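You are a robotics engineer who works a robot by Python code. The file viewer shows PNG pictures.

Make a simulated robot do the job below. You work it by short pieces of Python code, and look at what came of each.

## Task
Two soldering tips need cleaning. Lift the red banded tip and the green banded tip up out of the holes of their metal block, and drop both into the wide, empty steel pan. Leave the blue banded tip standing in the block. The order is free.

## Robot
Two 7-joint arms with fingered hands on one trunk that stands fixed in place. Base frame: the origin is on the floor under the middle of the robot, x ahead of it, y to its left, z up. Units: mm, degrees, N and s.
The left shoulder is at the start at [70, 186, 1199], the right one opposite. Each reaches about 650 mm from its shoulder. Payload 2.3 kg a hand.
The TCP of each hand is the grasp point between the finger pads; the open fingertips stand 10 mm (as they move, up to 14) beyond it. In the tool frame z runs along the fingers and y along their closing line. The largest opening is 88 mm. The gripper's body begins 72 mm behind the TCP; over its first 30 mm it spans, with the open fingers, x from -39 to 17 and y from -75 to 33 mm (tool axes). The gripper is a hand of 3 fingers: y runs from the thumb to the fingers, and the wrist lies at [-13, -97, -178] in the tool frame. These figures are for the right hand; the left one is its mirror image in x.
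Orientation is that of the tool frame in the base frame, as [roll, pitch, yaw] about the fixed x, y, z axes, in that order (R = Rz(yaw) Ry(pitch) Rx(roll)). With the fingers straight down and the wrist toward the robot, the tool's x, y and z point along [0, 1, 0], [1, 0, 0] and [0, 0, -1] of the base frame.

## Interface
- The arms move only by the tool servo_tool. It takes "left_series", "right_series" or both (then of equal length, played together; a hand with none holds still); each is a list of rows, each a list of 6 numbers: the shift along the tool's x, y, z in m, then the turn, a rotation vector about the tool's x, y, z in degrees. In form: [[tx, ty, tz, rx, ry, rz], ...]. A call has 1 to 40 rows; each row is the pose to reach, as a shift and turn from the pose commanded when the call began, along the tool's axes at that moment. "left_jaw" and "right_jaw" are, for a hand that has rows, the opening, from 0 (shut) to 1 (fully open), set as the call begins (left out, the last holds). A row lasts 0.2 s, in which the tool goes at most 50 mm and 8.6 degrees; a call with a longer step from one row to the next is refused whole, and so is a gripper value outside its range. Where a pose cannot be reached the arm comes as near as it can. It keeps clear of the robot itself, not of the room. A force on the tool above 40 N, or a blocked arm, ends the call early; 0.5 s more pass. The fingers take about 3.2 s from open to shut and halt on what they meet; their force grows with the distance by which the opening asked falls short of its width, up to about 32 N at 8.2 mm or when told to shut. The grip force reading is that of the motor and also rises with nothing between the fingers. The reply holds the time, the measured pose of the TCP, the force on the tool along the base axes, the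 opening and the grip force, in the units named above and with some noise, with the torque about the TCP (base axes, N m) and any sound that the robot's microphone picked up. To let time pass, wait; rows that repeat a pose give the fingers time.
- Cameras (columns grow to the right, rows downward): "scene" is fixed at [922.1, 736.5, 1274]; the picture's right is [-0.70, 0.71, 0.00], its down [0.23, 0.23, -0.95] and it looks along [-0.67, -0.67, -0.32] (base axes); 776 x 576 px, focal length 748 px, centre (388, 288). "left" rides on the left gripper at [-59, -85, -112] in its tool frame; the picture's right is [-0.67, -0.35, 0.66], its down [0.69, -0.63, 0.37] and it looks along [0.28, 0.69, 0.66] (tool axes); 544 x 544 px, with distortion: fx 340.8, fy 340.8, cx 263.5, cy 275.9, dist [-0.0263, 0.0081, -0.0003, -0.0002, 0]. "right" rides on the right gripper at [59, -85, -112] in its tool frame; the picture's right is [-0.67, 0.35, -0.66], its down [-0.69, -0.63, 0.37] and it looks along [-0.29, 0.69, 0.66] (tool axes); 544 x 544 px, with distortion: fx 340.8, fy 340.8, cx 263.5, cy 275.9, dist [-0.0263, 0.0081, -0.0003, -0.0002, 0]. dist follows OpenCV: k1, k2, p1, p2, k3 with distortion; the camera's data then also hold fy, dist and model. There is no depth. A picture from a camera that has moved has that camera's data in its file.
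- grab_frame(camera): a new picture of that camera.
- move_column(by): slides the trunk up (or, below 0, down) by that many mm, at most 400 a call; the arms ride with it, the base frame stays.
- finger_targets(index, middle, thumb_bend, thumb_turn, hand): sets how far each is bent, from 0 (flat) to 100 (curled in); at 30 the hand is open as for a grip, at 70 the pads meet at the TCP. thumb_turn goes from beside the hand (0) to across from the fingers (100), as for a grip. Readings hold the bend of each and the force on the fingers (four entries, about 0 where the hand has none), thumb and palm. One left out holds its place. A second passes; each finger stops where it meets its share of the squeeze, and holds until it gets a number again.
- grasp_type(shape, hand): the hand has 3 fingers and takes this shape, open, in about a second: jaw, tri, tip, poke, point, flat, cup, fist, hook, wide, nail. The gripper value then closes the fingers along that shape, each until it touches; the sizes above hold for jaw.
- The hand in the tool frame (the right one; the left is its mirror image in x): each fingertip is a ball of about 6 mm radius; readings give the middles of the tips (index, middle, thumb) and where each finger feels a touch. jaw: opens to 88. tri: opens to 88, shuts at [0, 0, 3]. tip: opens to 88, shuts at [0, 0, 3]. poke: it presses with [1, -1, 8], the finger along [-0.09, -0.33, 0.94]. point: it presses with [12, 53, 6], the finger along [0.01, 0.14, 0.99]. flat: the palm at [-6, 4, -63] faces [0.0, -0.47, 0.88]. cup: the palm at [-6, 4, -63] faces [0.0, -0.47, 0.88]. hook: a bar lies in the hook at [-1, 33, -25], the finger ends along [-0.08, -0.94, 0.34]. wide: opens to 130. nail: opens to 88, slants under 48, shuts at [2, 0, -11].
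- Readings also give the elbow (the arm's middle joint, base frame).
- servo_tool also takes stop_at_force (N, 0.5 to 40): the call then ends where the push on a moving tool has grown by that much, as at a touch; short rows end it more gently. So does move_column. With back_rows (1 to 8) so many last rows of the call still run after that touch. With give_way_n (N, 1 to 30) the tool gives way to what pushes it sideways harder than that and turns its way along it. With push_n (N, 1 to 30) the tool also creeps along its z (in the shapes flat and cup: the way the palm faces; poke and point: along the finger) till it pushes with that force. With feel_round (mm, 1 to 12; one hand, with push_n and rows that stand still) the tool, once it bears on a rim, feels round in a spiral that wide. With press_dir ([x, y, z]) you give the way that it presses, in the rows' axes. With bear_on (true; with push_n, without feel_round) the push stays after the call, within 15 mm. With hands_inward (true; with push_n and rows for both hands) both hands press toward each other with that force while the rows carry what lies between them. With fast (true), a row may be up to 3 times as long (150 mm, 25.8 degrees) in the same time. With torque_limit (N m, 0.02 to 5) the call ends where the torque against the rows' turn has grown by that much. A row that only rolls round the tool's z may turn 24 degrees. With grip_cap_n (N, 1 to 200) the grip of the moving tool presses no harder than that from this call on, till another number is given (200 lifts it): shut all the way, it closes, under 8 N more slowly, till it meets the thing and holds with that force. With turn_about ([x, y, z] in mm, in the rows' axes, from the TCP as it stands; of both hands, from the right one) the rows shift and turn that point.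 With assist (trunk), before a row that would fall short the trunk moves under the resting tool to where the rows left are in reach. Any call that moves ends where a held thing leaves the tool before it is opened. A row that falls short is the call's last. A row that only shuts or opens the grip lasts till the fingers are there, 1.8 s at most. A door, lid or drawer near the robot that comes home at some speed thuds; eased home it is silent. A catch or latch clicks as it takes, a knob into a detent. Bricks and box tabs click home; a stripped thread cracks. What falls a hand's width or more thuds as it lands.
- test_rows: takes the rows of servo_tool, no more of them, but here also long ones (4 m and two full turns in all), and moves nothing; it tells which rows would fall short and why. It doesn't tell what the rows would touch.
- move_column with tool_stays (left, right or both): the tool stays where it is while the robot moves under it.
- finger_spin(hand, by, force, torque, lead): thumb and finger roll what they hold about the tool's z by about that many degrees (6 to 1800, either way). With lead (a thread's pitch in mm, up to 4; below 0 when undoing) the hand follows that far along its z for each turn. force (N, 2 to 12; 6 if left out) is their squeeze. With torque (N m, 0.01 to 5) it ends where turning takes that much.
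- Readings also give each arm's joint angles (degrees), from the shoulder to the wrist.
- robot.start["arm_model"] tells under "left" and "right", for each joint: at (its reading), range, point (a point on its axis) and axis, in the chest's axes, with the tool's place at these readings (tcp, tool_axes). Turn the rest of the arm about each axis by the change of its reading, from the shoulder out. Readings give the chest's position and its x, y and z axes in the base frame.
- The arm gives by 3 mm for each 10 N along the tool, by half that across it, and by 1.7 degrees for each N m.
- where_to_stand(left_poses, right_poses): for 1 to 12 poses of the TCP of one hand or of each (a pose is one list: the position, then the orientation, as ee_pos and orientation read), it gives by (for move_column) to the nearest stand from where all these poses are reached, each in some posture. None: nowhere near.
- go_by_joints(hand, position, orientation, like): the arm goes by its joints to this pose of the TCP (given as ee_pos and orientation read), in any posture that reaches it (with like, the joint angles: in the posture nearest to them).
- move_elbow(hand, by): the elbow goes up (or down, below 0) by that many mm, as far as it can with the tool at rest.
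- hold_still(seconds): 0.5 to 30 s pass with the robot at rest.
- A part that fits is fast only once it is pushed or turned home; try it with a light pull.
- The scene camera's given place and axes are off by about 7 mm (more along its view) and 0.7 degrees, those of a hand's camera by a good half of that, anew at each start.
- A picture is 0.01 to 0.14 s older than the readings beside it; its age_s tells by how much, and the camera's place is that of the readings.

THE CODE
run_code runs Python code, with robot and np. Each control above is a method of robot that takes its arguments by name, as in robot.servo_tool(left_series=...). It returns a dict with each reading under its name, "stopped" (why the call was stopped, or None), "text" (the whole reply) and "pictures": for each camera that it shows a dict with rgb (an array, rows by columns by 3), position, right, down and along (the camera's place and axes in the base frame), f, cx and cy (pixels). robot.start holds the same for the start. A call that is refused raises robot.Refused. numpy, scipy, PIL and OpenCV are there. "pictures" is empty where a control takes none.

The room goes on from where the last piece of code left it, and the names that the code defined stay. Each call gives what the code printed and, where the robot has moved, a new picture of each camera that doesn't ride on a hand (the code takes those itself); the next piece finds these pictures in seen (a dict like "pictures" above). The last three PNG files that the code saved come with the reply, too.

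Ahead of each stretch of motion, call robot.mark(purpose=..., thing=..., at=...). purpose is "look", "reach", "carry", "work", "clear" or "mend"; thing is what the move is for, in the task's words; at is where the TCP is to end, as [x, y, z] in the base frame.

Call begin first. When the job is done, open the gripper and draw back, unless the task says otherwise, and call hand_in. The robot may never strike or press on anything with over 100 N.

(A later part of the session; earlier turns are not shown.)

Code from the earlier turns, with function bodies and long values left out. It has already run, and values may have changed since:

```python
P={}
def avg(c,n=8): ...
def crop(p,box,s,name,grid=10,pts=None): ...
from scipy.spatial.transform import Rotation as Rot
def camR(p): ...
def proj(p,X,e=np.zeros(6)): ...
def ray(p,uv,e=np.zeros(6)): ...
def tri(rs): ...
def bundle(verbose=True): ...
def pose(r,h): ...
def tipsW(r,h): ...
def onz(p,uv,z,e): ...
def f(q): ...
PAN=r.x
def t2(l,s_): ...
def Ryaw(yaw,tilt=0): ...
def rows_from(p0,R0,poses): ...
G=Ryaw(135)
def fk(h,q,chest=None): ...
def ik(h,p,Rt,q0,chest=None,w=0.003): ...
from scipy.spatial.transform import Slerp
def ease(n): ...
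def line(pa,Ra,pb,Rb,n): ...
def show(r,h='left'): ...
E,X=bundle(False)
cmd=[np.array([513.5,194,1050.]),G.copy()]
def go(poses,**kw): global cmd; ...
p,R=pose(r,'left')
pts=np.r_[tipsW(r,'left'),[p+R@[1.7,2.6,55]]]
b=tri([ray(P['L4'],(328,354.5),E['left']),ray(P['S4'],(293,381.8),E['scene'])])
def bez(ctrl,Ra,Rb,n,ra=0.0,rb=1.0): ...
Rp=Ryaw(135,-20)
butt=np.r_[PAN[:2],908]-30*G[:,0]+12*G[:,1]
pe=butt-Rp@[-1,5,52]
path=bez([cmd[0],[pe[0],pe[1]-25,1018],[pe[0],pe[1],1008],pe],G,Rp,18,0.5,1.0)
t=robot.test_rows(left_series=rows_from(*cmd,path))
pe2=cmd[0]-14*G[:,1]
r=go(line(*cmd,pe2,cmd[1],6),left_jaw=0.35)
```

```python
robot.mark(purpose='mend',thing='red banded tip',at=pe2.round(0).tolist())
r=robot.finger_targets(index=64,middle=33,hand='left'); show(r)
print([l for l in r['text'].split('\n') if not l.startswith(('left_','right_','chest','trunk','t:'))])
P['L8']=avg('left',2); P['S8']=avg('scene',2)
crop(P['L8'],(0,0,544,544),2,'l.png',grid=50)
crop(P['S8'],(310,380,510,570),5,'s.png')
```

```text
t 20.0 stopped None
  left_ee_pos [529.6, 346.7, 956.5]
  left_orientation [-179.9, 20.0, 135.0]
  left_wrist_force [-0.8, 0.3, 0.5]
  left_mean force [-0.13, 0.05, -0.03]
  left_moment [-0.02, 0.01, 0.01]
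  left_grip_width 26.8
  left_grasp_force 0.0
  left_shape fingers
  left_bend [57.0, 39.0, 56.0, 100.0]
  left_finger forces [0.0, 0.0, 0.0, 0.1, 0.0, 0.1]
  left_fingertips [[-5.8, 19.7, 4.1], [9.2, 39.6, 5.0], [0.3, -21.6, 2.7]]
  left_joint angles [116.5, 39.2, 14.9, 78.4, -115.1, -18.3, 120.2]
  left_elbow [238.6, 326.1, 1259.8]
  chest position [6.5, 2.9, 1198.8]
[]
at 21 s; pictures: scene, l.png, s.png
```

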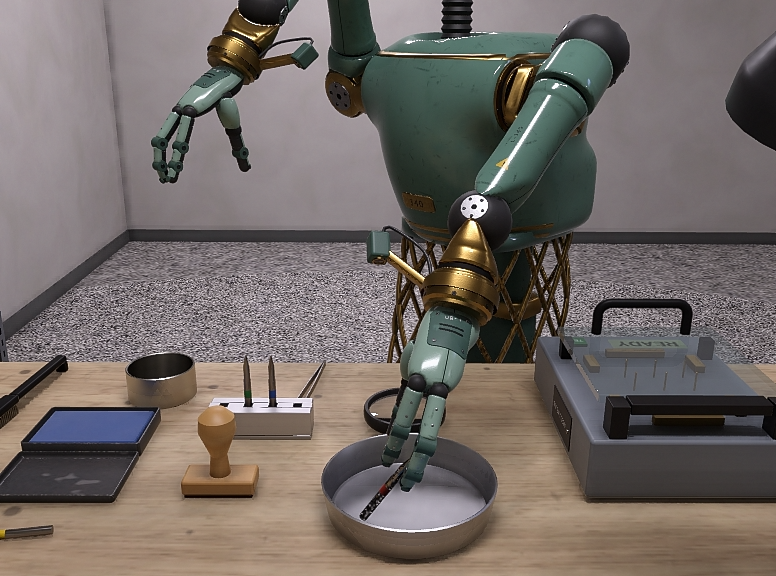

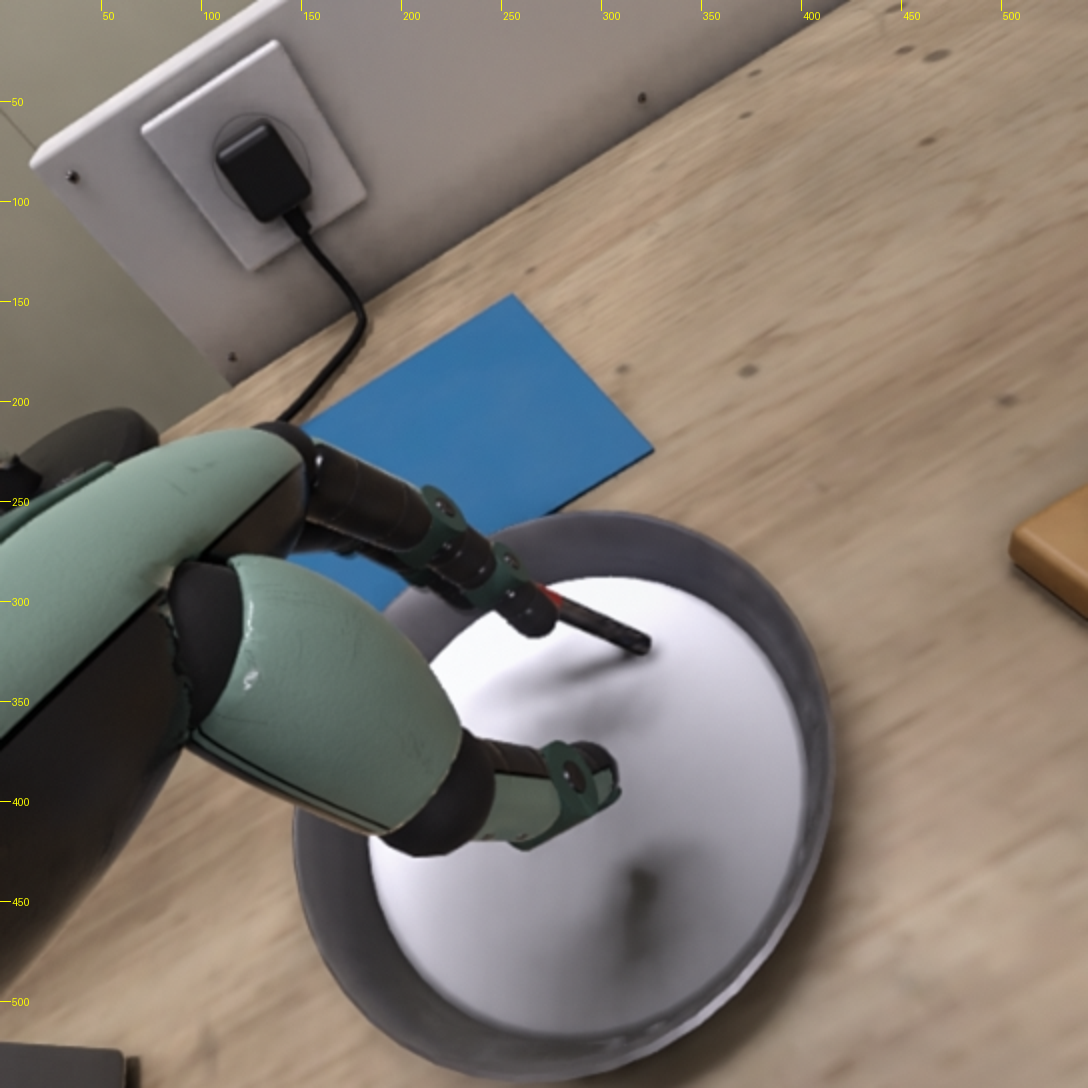

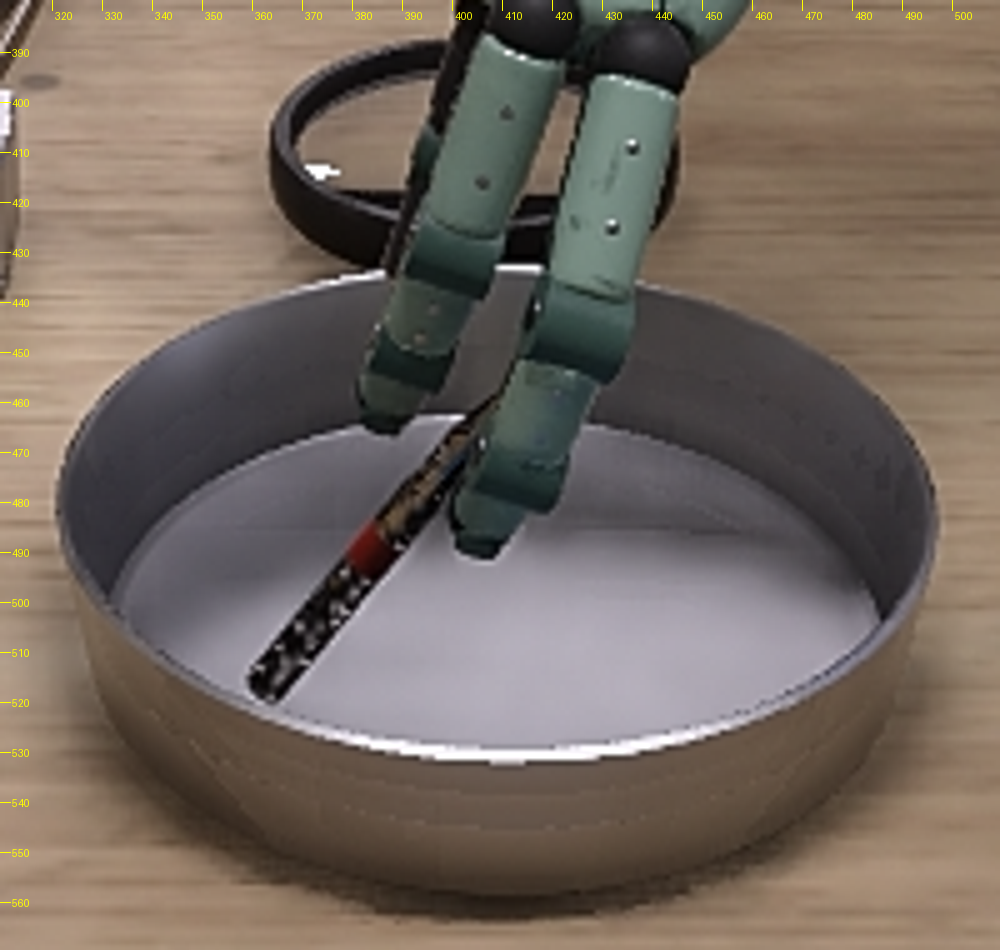

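```python
P['L8']=avg('left',4); P['S8']=avg('scene',4)
p,R=pose(r,'left')
b=tri([ray(P['L8'],(321.5,322.5),E['left']),ray(P['S8'],(362,517),E['scene'])])
bd=tri([ray(P['L8'],(275,299),E['left']),ray(P['S8'],(383,489),E['scene'])])
ap=b+(bd-b)/np.linalg.norm(bd-b)*78
c0=np.r_[PAN[:2],0]
for n,v in [('butt',b),('band',bd),('apex',ap)]+[('tip',t) for t in tipsW(r,'left')]: print(n,v.round(1),'pan',(G.T@(v-c0)).round(1),'tool',(R.T@(v-p)).round(1))
pts=np.r_[tipsW(r,'left'),[b,bd,ap]]
crop(P['L8'],(170,230,350,350),6,'l.png',pts=proj(P['L8'],pts,E['left']))
crop(P['S8'],(350,420,450,530),9,'s.png',pts=proj(P['S8'],pts,E['scene']))
```

```text
butt [567.3 347.2 906.2] pan [ -37.4   19.8 -906.2] tool [-7.5 27.1 56.3]
band [561.7 364.5 937.7] pan [ -21.2   28.  -937.7] tool [-3.1 35.3 21. ]
apex [555.2 384.2 973.8] pan [  -2.7   37.3 -973.8] tool [  2.   44.6 -19.2]
tip [548.4 355.8 954.6] pan [ -17.9   12.4 -954.6] tool [-5.8 19.7  4.1]
tip [552.7 379.6 948.6] pan [  -4.1   32.3 -948.6] tool [ 9.2 39.6  5. ]
tip [514.8 331.  953.9] pan [ -11.7  -28.9 -953.9] tool [  0.3 -21.6   2.7]
at 21 s; pictures: l.png, s.png
```

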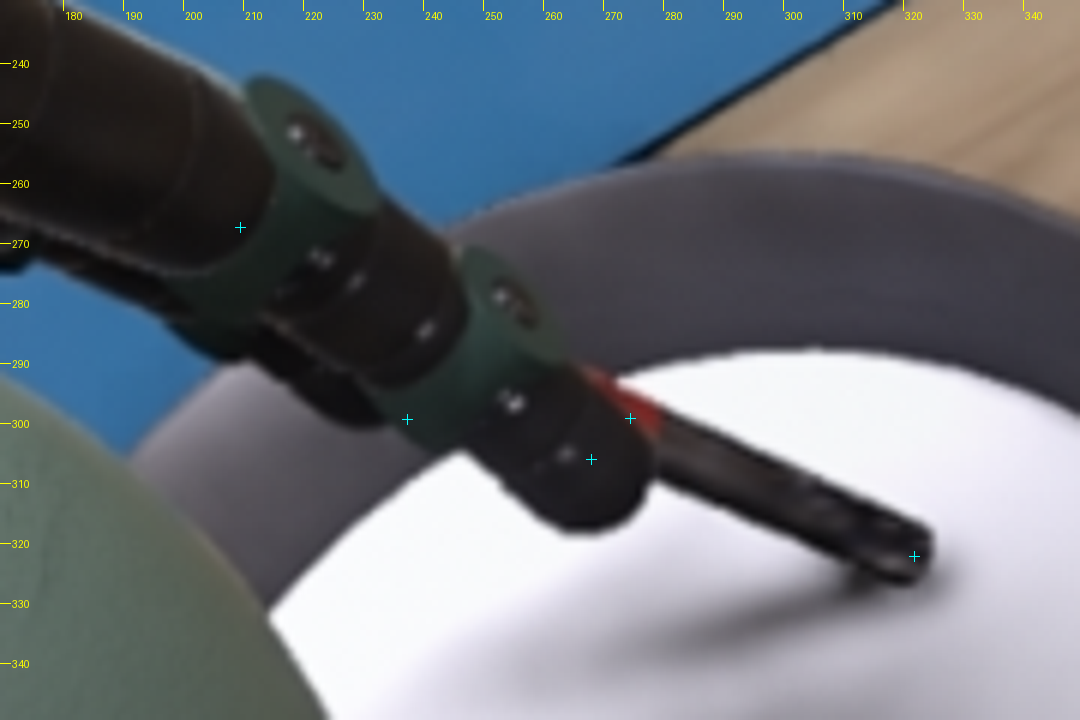

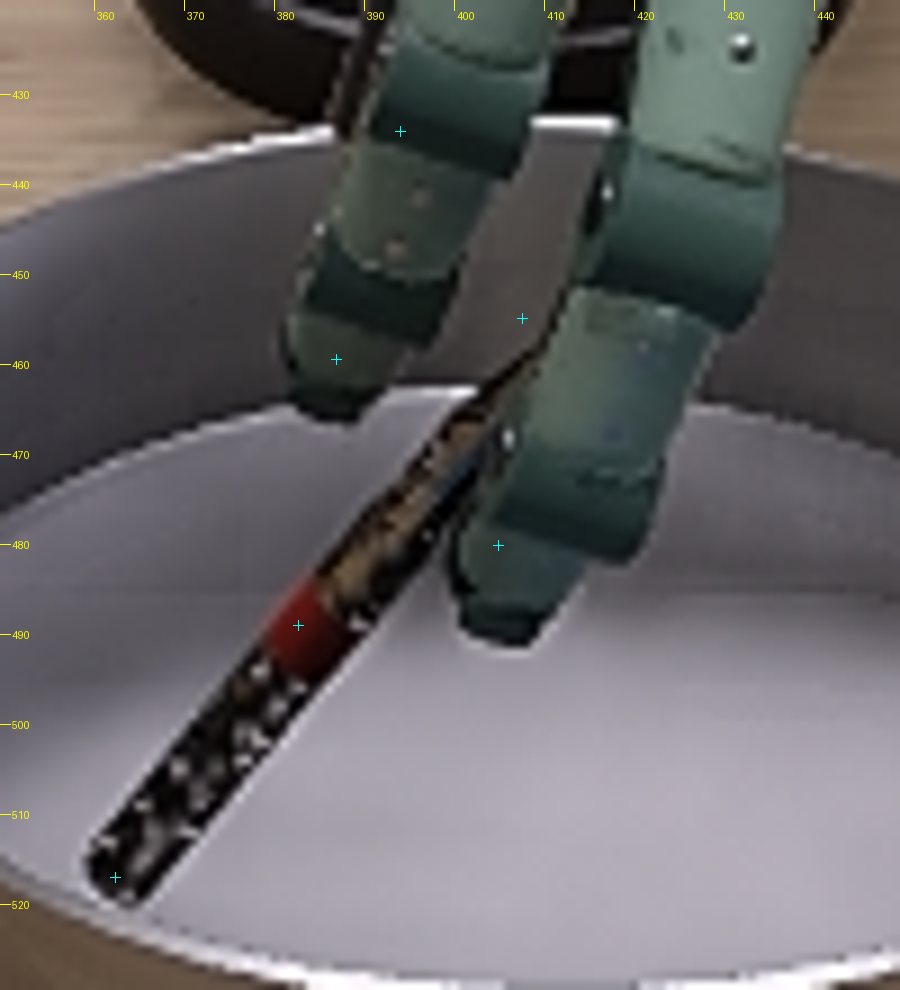

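```python
cmd[0]=np.array([529.8,346.8,956.5])
a=cmd[0]; pe3=a+30*G[:,0]-6*G[:,1]+[0,0,30]
path=bez([a,a+30*G[:,0]-3*G[:,1],pe3],cmd[1],Ryaw(135,-12),7)
t=robot.test_rows(left_series=rows_from(*cmd,path)); print(t['text'])
if 'every row' in t['text']:
    robot.mark(purpose='clear',thing='red banded tip',at=pe3.round(0).tolist())
    r=go(path)
    P['L9']=avg('left',2); P['S9']=avg('scene',2)
    crop(P['L9'],(0,0,544,544),2,'l.png',grid=50)
    crop(P['S9'],(310,380,510,570),5,'s.png')
```

```text
every row is in reach
left fingertips at the last pose, as now bent (base frame): [[522.0, 372.0, 984.0], [531.0, 402.0, 981.0], [489.0, 348.0, 984.0]]
t 22.3 stopped None
  left_ee_pos [502.8, 363.9, 986.5]
  left_orientation [-179.9, 12.0, 135.0]
  left_wrist_force [-0.9, -0.1, -0.1]
  left_moment [0.01, -0.02, 0.0]
  left_grip_width 26.8
  left_grasp_force 0.0
  left_shape fingers
  left_bend [57.0, 33.0, 52.0, 100.0]
  left_finger forces [0.0, 0.1, 0.1, 0.0, 0.1, 0.0]
  left_fingertips [[-5.8, 19.7, 4.1], [9.1, 46.5, 2.5], [0.3, -21.6, 2.7]]
  left_joint angles [128.2, 36.5, 5.8, 85.0, -99.5, -22.3, 104.5]
  left_elbow [229.9, 321.3, 1294.4]
  left joints allow a turn about the tool's z of [80.0, -60.0]
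  chest position [6.3, 2.8, 1198.8]
["left joints allow a turn about the tool's z of: [80.0, -60.0]"]
at 22 s; pictures: scene, l.png, s.png
```

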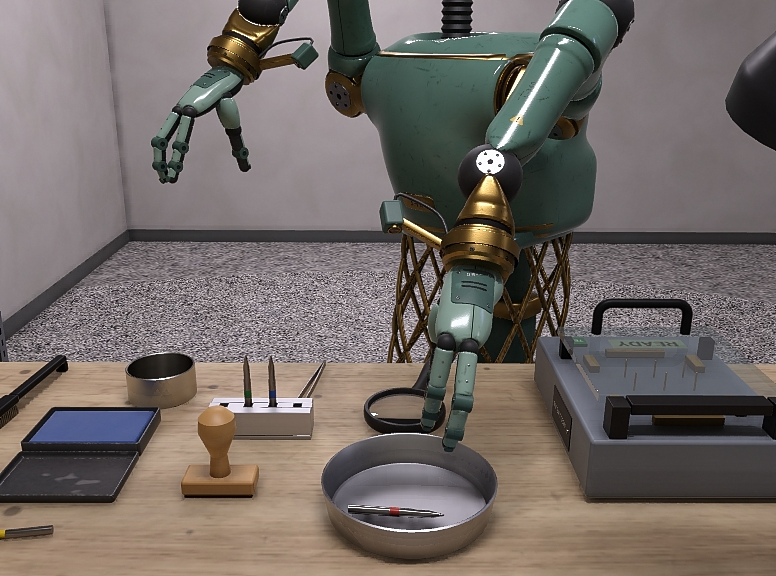

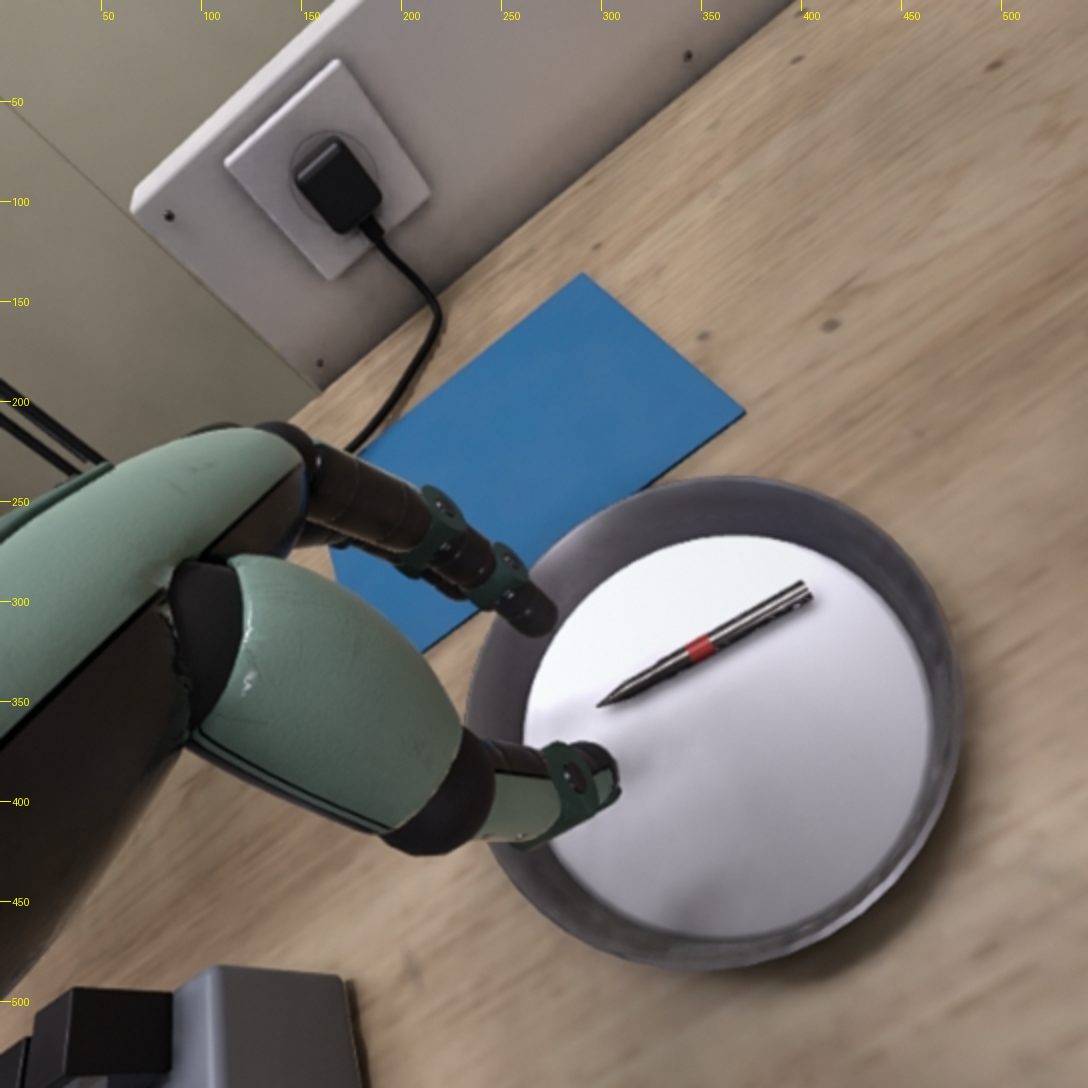

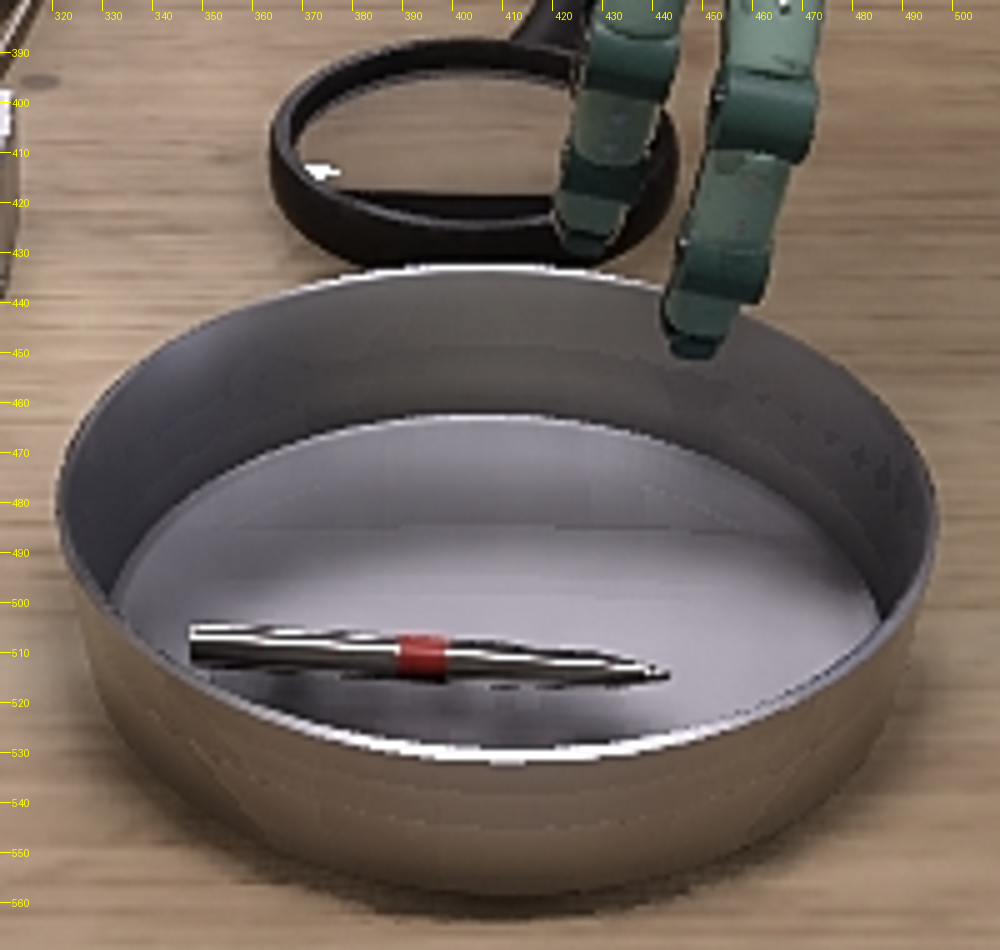

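```python
robot.mark(purpose='reach',thing='green banded tip',at=[545,163,958])
r=robot.grasp_type(shape='tip',hand='left'); show(r)
P['L10']=avg('left',2); P['S10']=avg('scene',2)
crop(P['L10'],(0,0,544,544),2,'l.png',grid=50)
crop(P['S10'],(350,300,550,490),5,'s.png')
```

```text
t 23.2 stopped None
  left_ee_pos [502.7, 363.8, 986.3]
  left_orientation [-179.9, 12.0, 135.0]
  left_wrist_force [-0.2, 0.5, -0.4]
  left_moment [0.01, -0.01, 0.03]
  left_grip_width 76.5
  left_grasp_force 0.1
  left_shape tip
  left_bend [31.0, 91.0, 35.0, 98.0]
  left_finger forces [0.0, 0.1, 0.0, 0.1, 0.0, 0.0]
  left_fingertips [[-0.6, 49.2, 1.7], [7.9, -2.3, -38.0], [-0.6, -49.2, 0.1]]
  left_joint angles [128.1, 36.5, 5.9, 85.1, -99.6, -22.3, 104.6]
  left_elbow [229.9, 321.3, 1294.4]
  chest position [6.3, 2.9, 1198.8]
at 23 s; pictures: scene, l.png, s.png
```

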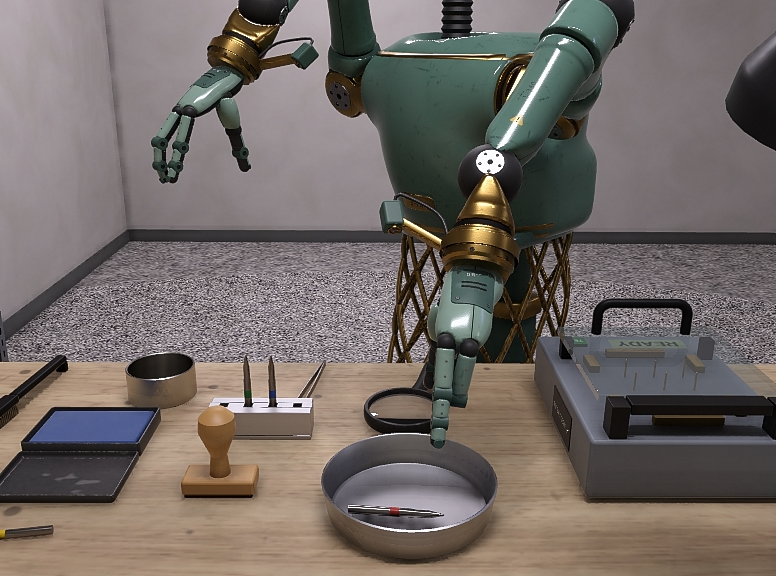

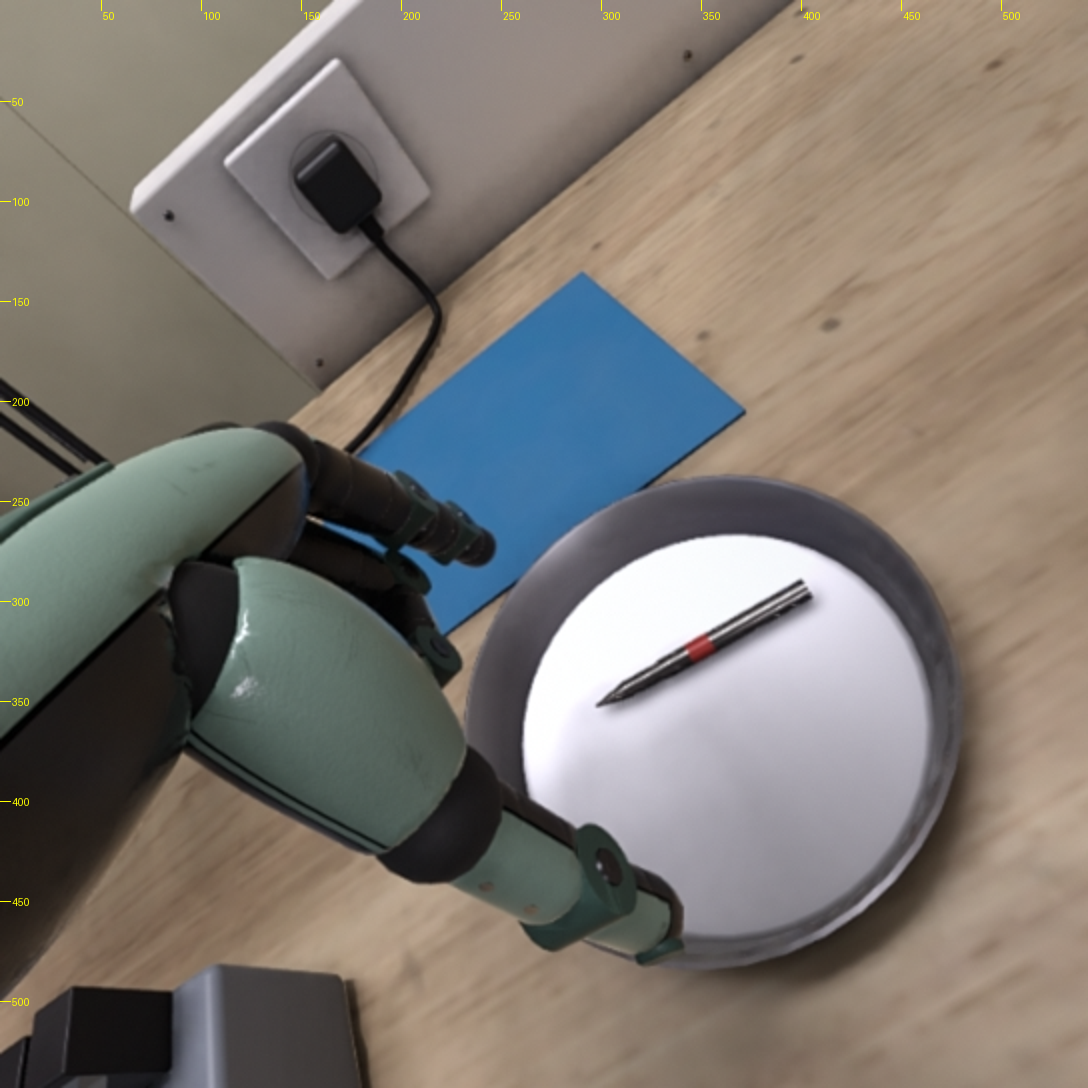

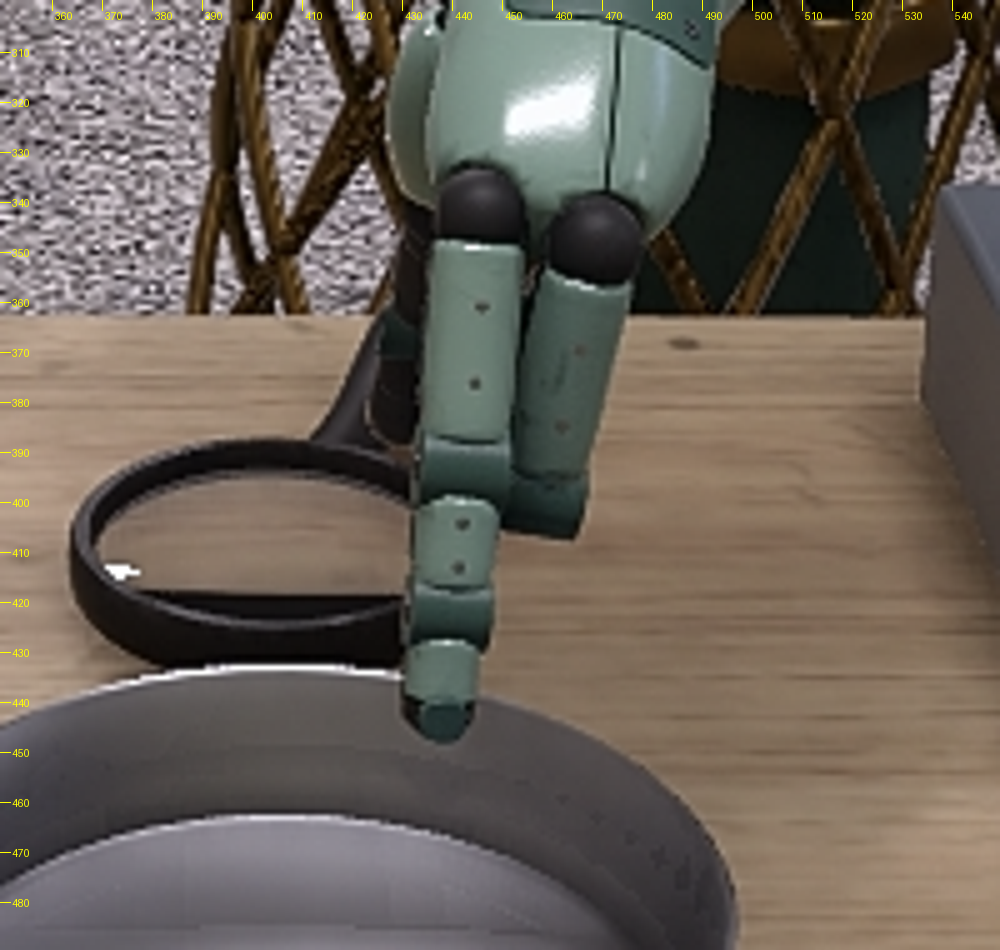

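```python
a=cmd[0]; g=np.array([545.5,162.1,1003.])
path=bez([a,a+[5,-30,40],g+[-5,30,32],g],cmd[1],G,13)
print([p.round(0).tolist() for p,R in path])
t=robot.test_rows(left_series=rows_from(*cmd,path+[(g-[0,0,40],G)])); print(t['text'])
if 'every row' in t['text']:
    robot.mark(purpose='reach',thing='green banded tip',at=[545.5,162,964])
    r=go(path,left_jaw=0.25); r11=r
    P['L11']=avg('left',4); P['S11']=avg('scene',6)
    pts=np.r_[tipsW(r,'left'),[X[n] for n in ['ba','ga','gb','hole','c_ne','c_nr']]]
    crop(P['L11'],(180,260,480,460),4,'l.png',grid=20,pts=proj(P['L11'],pts,E['left']))
    crop(P['S11'],(200,280,300,420),8,'s.png',pts=proj(P['S11'],pts,E['scene']))
```

```text
[[505.0, 362.0, 989.0], [506.0, 355.0, 995.0], [508.0, 342.0, 1003.0], [512.0, 325.0, 1010.0], [517.0, 302.0, 1016.0], [522.0, 278.0, 1020.0], [527.0, 252.0, 1022.0], [532.0, 227.0, 1022.0], [537.0, 204.0, 1020.0], [541.0, 186.0, 1016.0], [544.0, 172.0, 1010.0], [545.0, 164.0, 1005.0], [546.0, 162.0, 1003.0]]
every row is in reach
left fingertips at the last pose, as now bent (base frame): [[581.0, 197.0, 961.0], [537.0, 166.0, 1001.0], [510.0, 127.0, 962.0]]
t 27.1 stopped None
  left_ee_pos [545.5, 162.3, 1003.1]
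  left_orientation [-179.7, 0.0, 135.2]
  left_wrist_force [0.1, -1.1, 0.6]
  left_moment [0.01, 0.02, 0.02]
  left_grip_width 20.3
  left_grasp_force 0.0
  left_shape tip
  left_bend [59.0, 93.0, 60.0, 100.0]
  left_finger forces [0.0, 0.0, 0.0, 0.0, 0.0, 0.0]
  left_fingertips [[-0.5, 16.4, 4.3], [7.8, -3.2, -39.8], [0.4, -16.5, 1.5]]
  left_joint angles [115.0, 0.1, 25.1, 62.0, -71.4, -54.1, 97.0]
  left_elbow [286.0, 175.3, 1279.3]
  left joints allow a turn about the tool's z of [100.0, -20.0]
  chest position [6.5, 0.5, 1199.6]
["left joints allow a turn about the tool's z of: [100.0, -20.0]"]
at 27 s; pictures: scene, l.png, s.png
```

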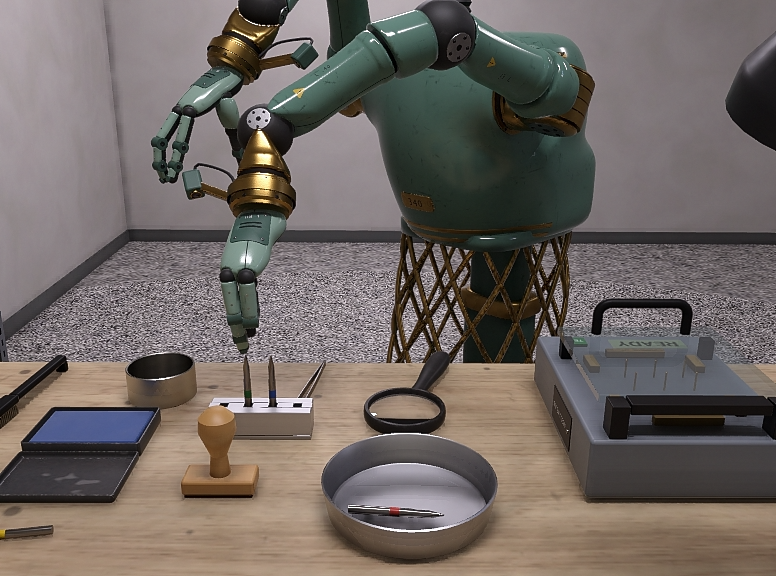

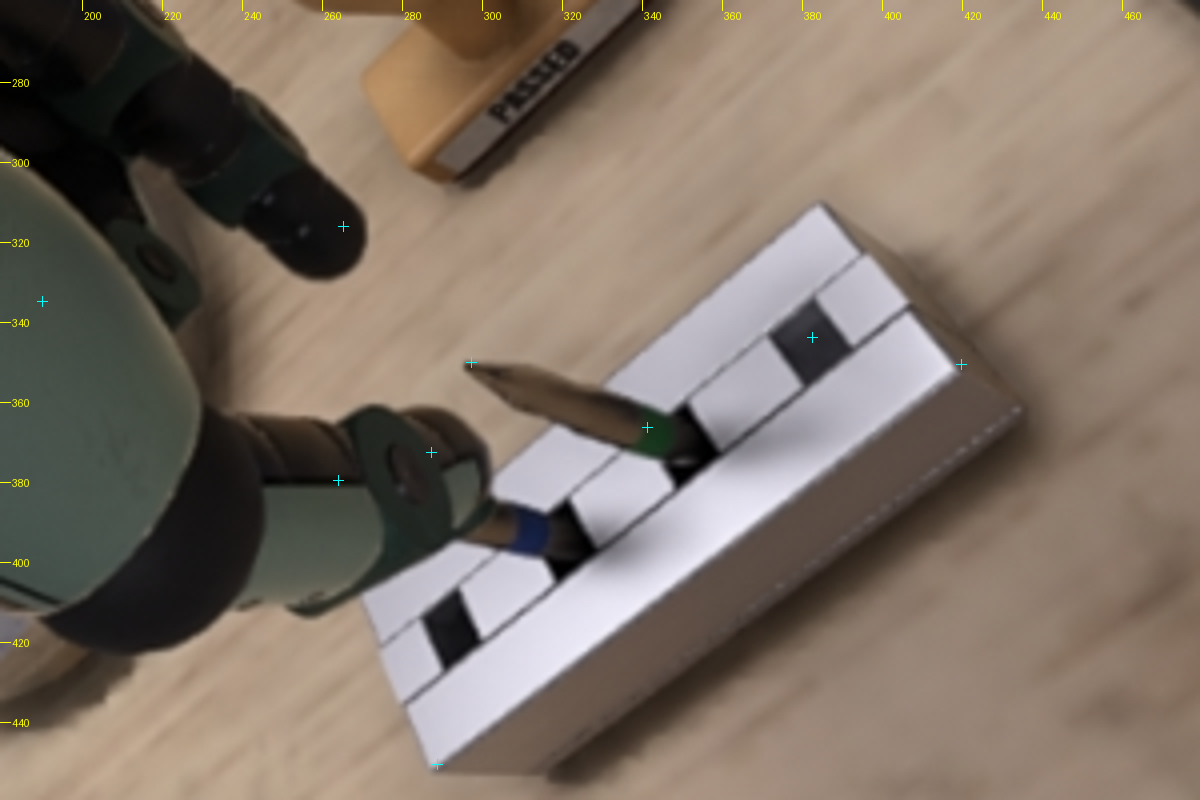

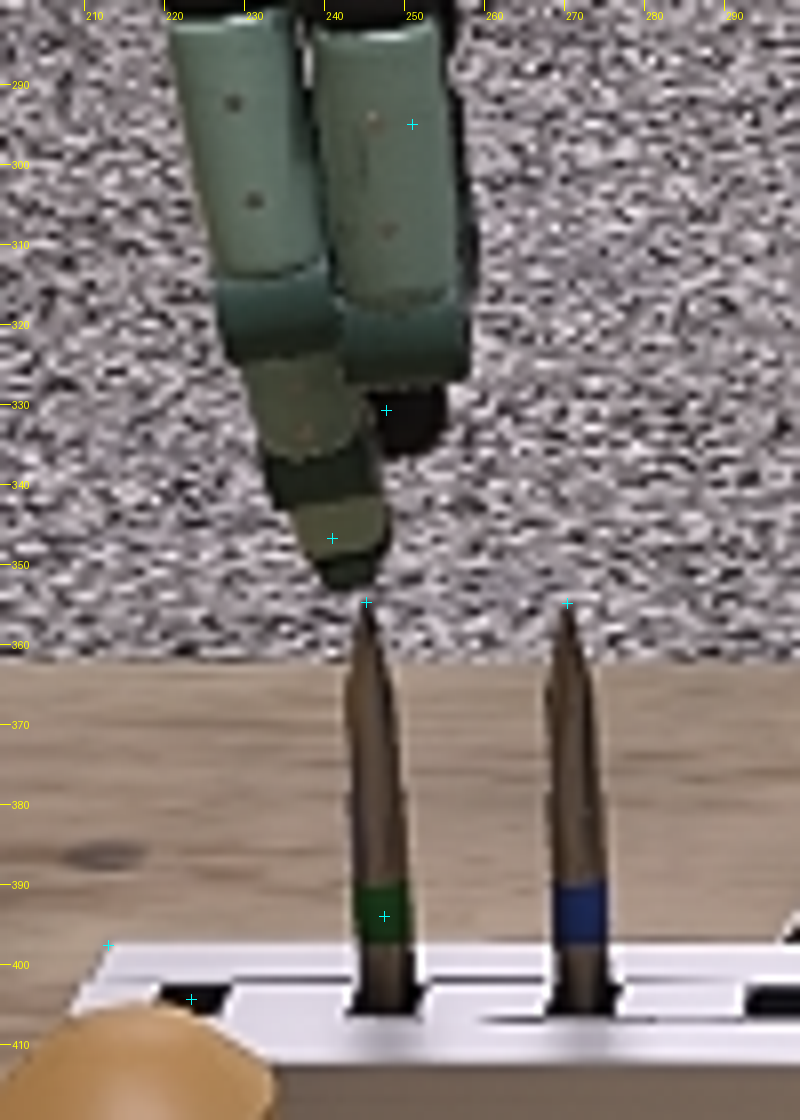

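```python
g2=cmd[0]-1.2*G[:,0]; g2[2]=964
robot.mark(purpose='reach',thing='green banded tip',at=g2.round(1).tolist())
r=go(line(*cmd,g2,G,5)); r12=r
P['L12']=avg('left',4); P['S12']=avg('scene',6)
pts=np.r_[tipsW(r,'left'),[X[n] for n in ['ba','ga','gb','hole','c_ne','c_nr']]]
def gam(p,g=0.6):
    q=dict(p); q['rgb']=(255*(p['rgb']/255.)**g).astype(np.uint8); return q
crop(gam(P['L12']),(190,270,350,410),7,'l.png',grid=10,pts=proj(P['L12'],pts,E['left']))
crop(gam(P['S12']),(215,335,285,415),13,'s.png',pts=proj(P['S12'],pts,E['scene']))
p,R=pose(r,'left');print(R.T@(X['ga']-p),R.T@(X['gb']-p))
```

```text
t 28.4 stopped None
  left_ee_pos [546.6, 160.4, 964.1]
  left_orientation [-179.7, 0.0, 135.2]
  left_wrist_force [0.7, -0.9, 0.3]
  left_moment [0.0, -0.01, 0.01]
  left_grip_width 20.3
  left_grasp_force 0.2
  left_shape tip
  left_bend [59.0, 93.0, 60.0, 100.0]
  left_finger forces [0.0, 0.1, 0.0, 0.1, 0.1, 0.0]
  left_fingertips [[-0.5, 16.4, 4.3], [7.8, -3.2, -39.8], [0.4, -16.5, 1.5]]
  left_joint angles [108.7, -1.9, 22.3, 59.1, -72.8, -50.5, 100.3]
  left_elbow [292.5, 171.6, 1253.8]
  left joints allow a turn about the tool's z of [50.0, -20.0]
  chest position [6.7, 0.4, 1199.6]
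["left joints allow a turn about the tool's z of: [50.0, -20.0]"]
[  2.04943636   0.48200032 -19.40042481] [ 1.99035137  0.28762763 22.26074521]
at 28 s; pictures: scene, l.png, s.png
```

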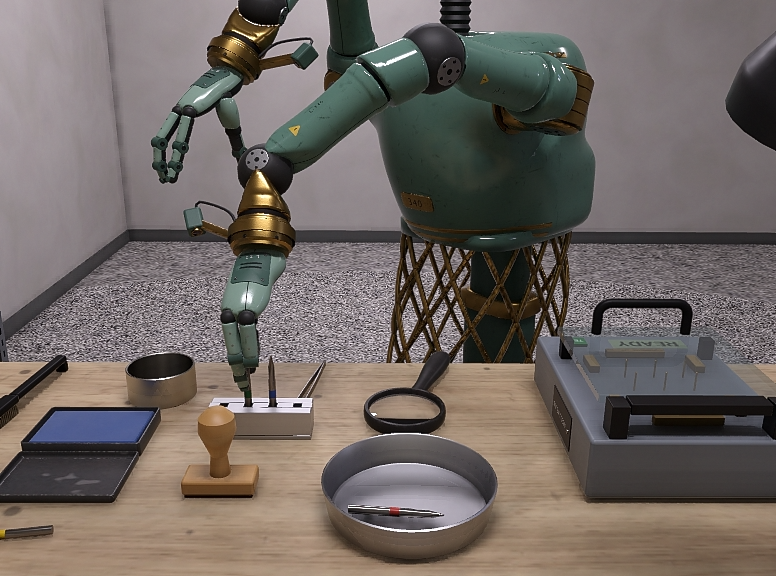

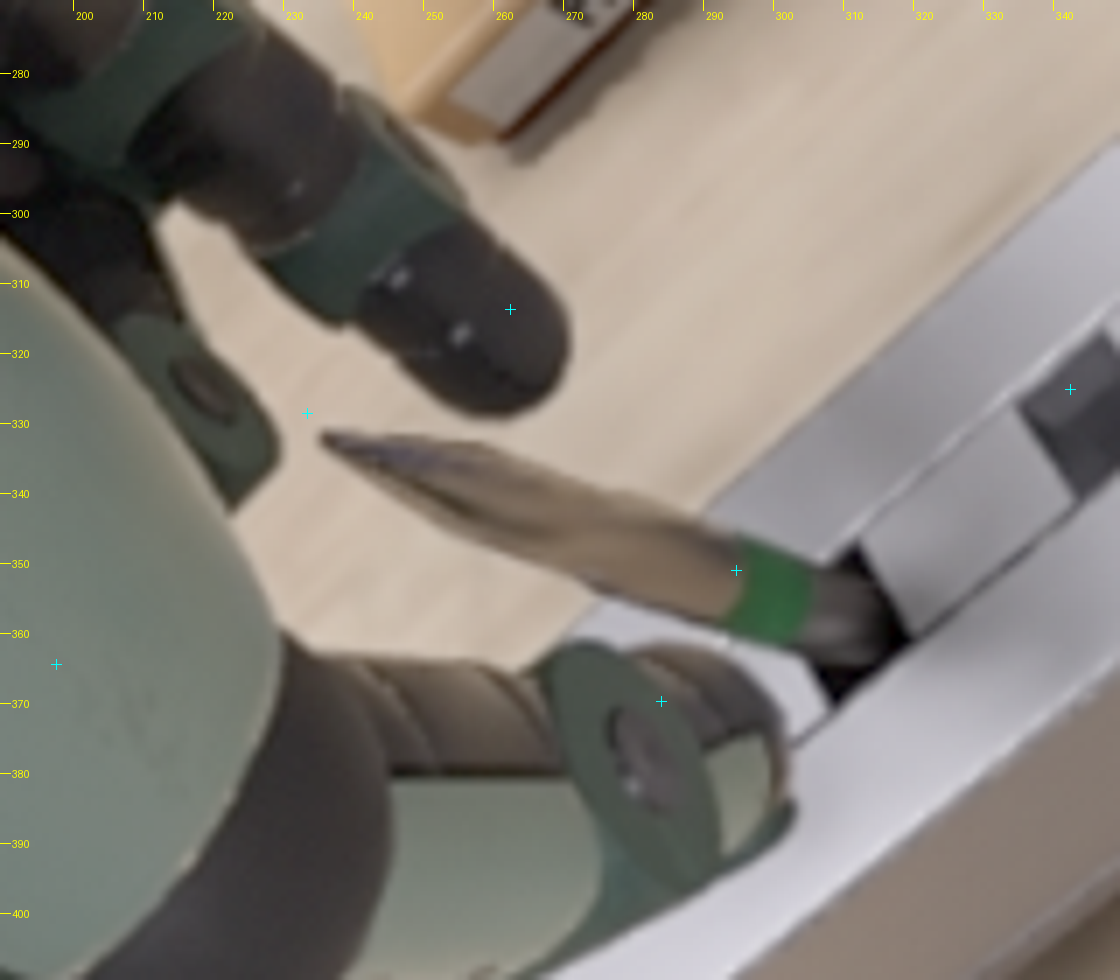

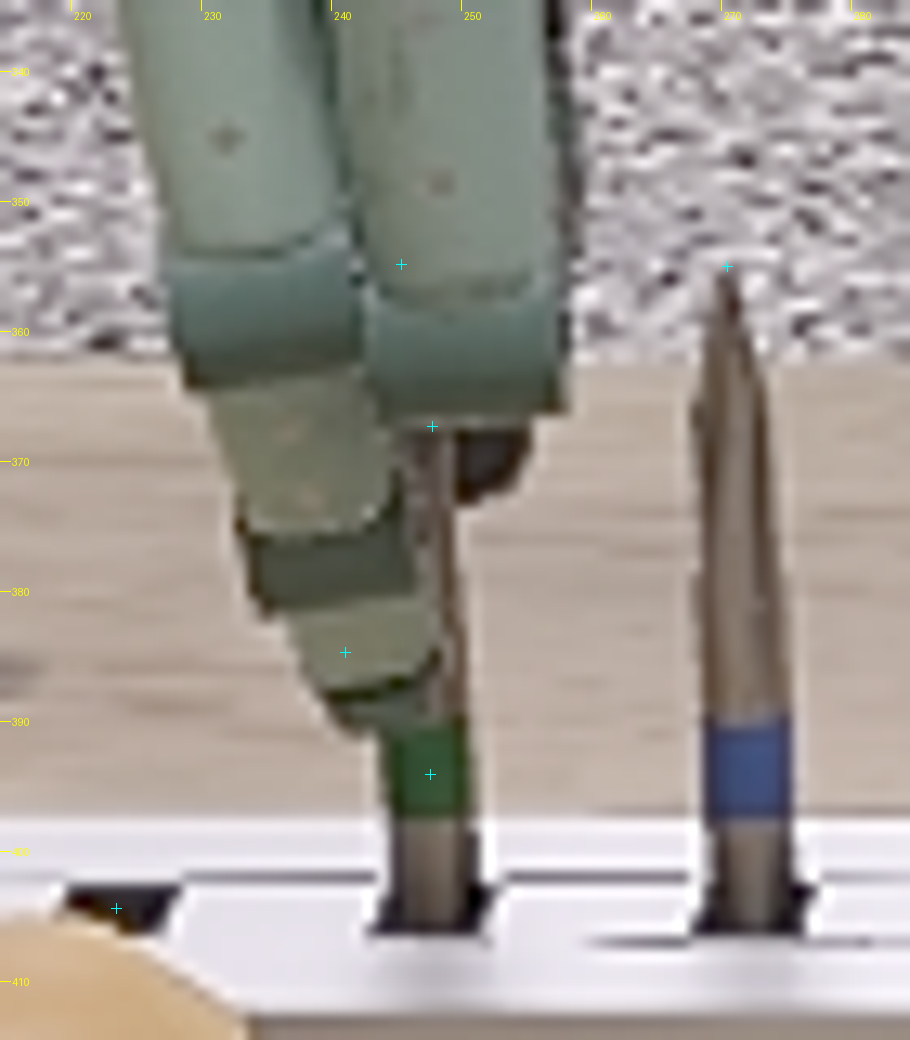

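```python
g3=cmd[0]+0.5*G[:,0]+0.3*G[:,1]
r=go([(g3,G),(g3,G)],left_jaw=0.0,grip_cap_n=6)
P['L13']=avg('left',4); P['S13']=avg('scene',6)
crop(gam(P['L13']),(190,270,350,410),7,'l.png',grid=10)
crop(gam(P['S13']),(215,335,285,415),13,'s.png')
```

```text
t 30.1 stopped None
  left_ee_pos [547.2, 161.8, 963.7]
  left_orientation [-179.7, 0.0, 135.2]
  left_wrist_force [-0.3, 0.0, 0.2]
  left_moment [0.01, -0.01, -0.03]
  left_grip_width 2.0
  left_grasp_force 6.0
  left_shape tip
  left_bend [70.0, 97.0, 67.0, 100.0]
  left_finger forces [5.4, 0.1, 0.0, 0.0, 5.1, 0.0]
  left_fingertips [[-0.7, 2.8, 3.3], [6.7, -2.8, -45.0], [0.0, -10.3, 2.0]]
  left_touch [[0.2, 1.0, 2.6], None, [0.1, -4.7, 2.3]]
  left_joint angles [108.7, -1.8, 22.3, 59.0, -72.9, -50.3, 100.3]
  left_elbow [291.5, 169.7, 1254.2]
  left joints allow a turn about the tool's z of [50.0, -20.0]
  chest position [6.7, 0.5, 1199.6]
["left joints allow a turn about the tool's z of: [50.0, -20.0]"]
at 30 s; pictures: scene, l.png, s.png
```

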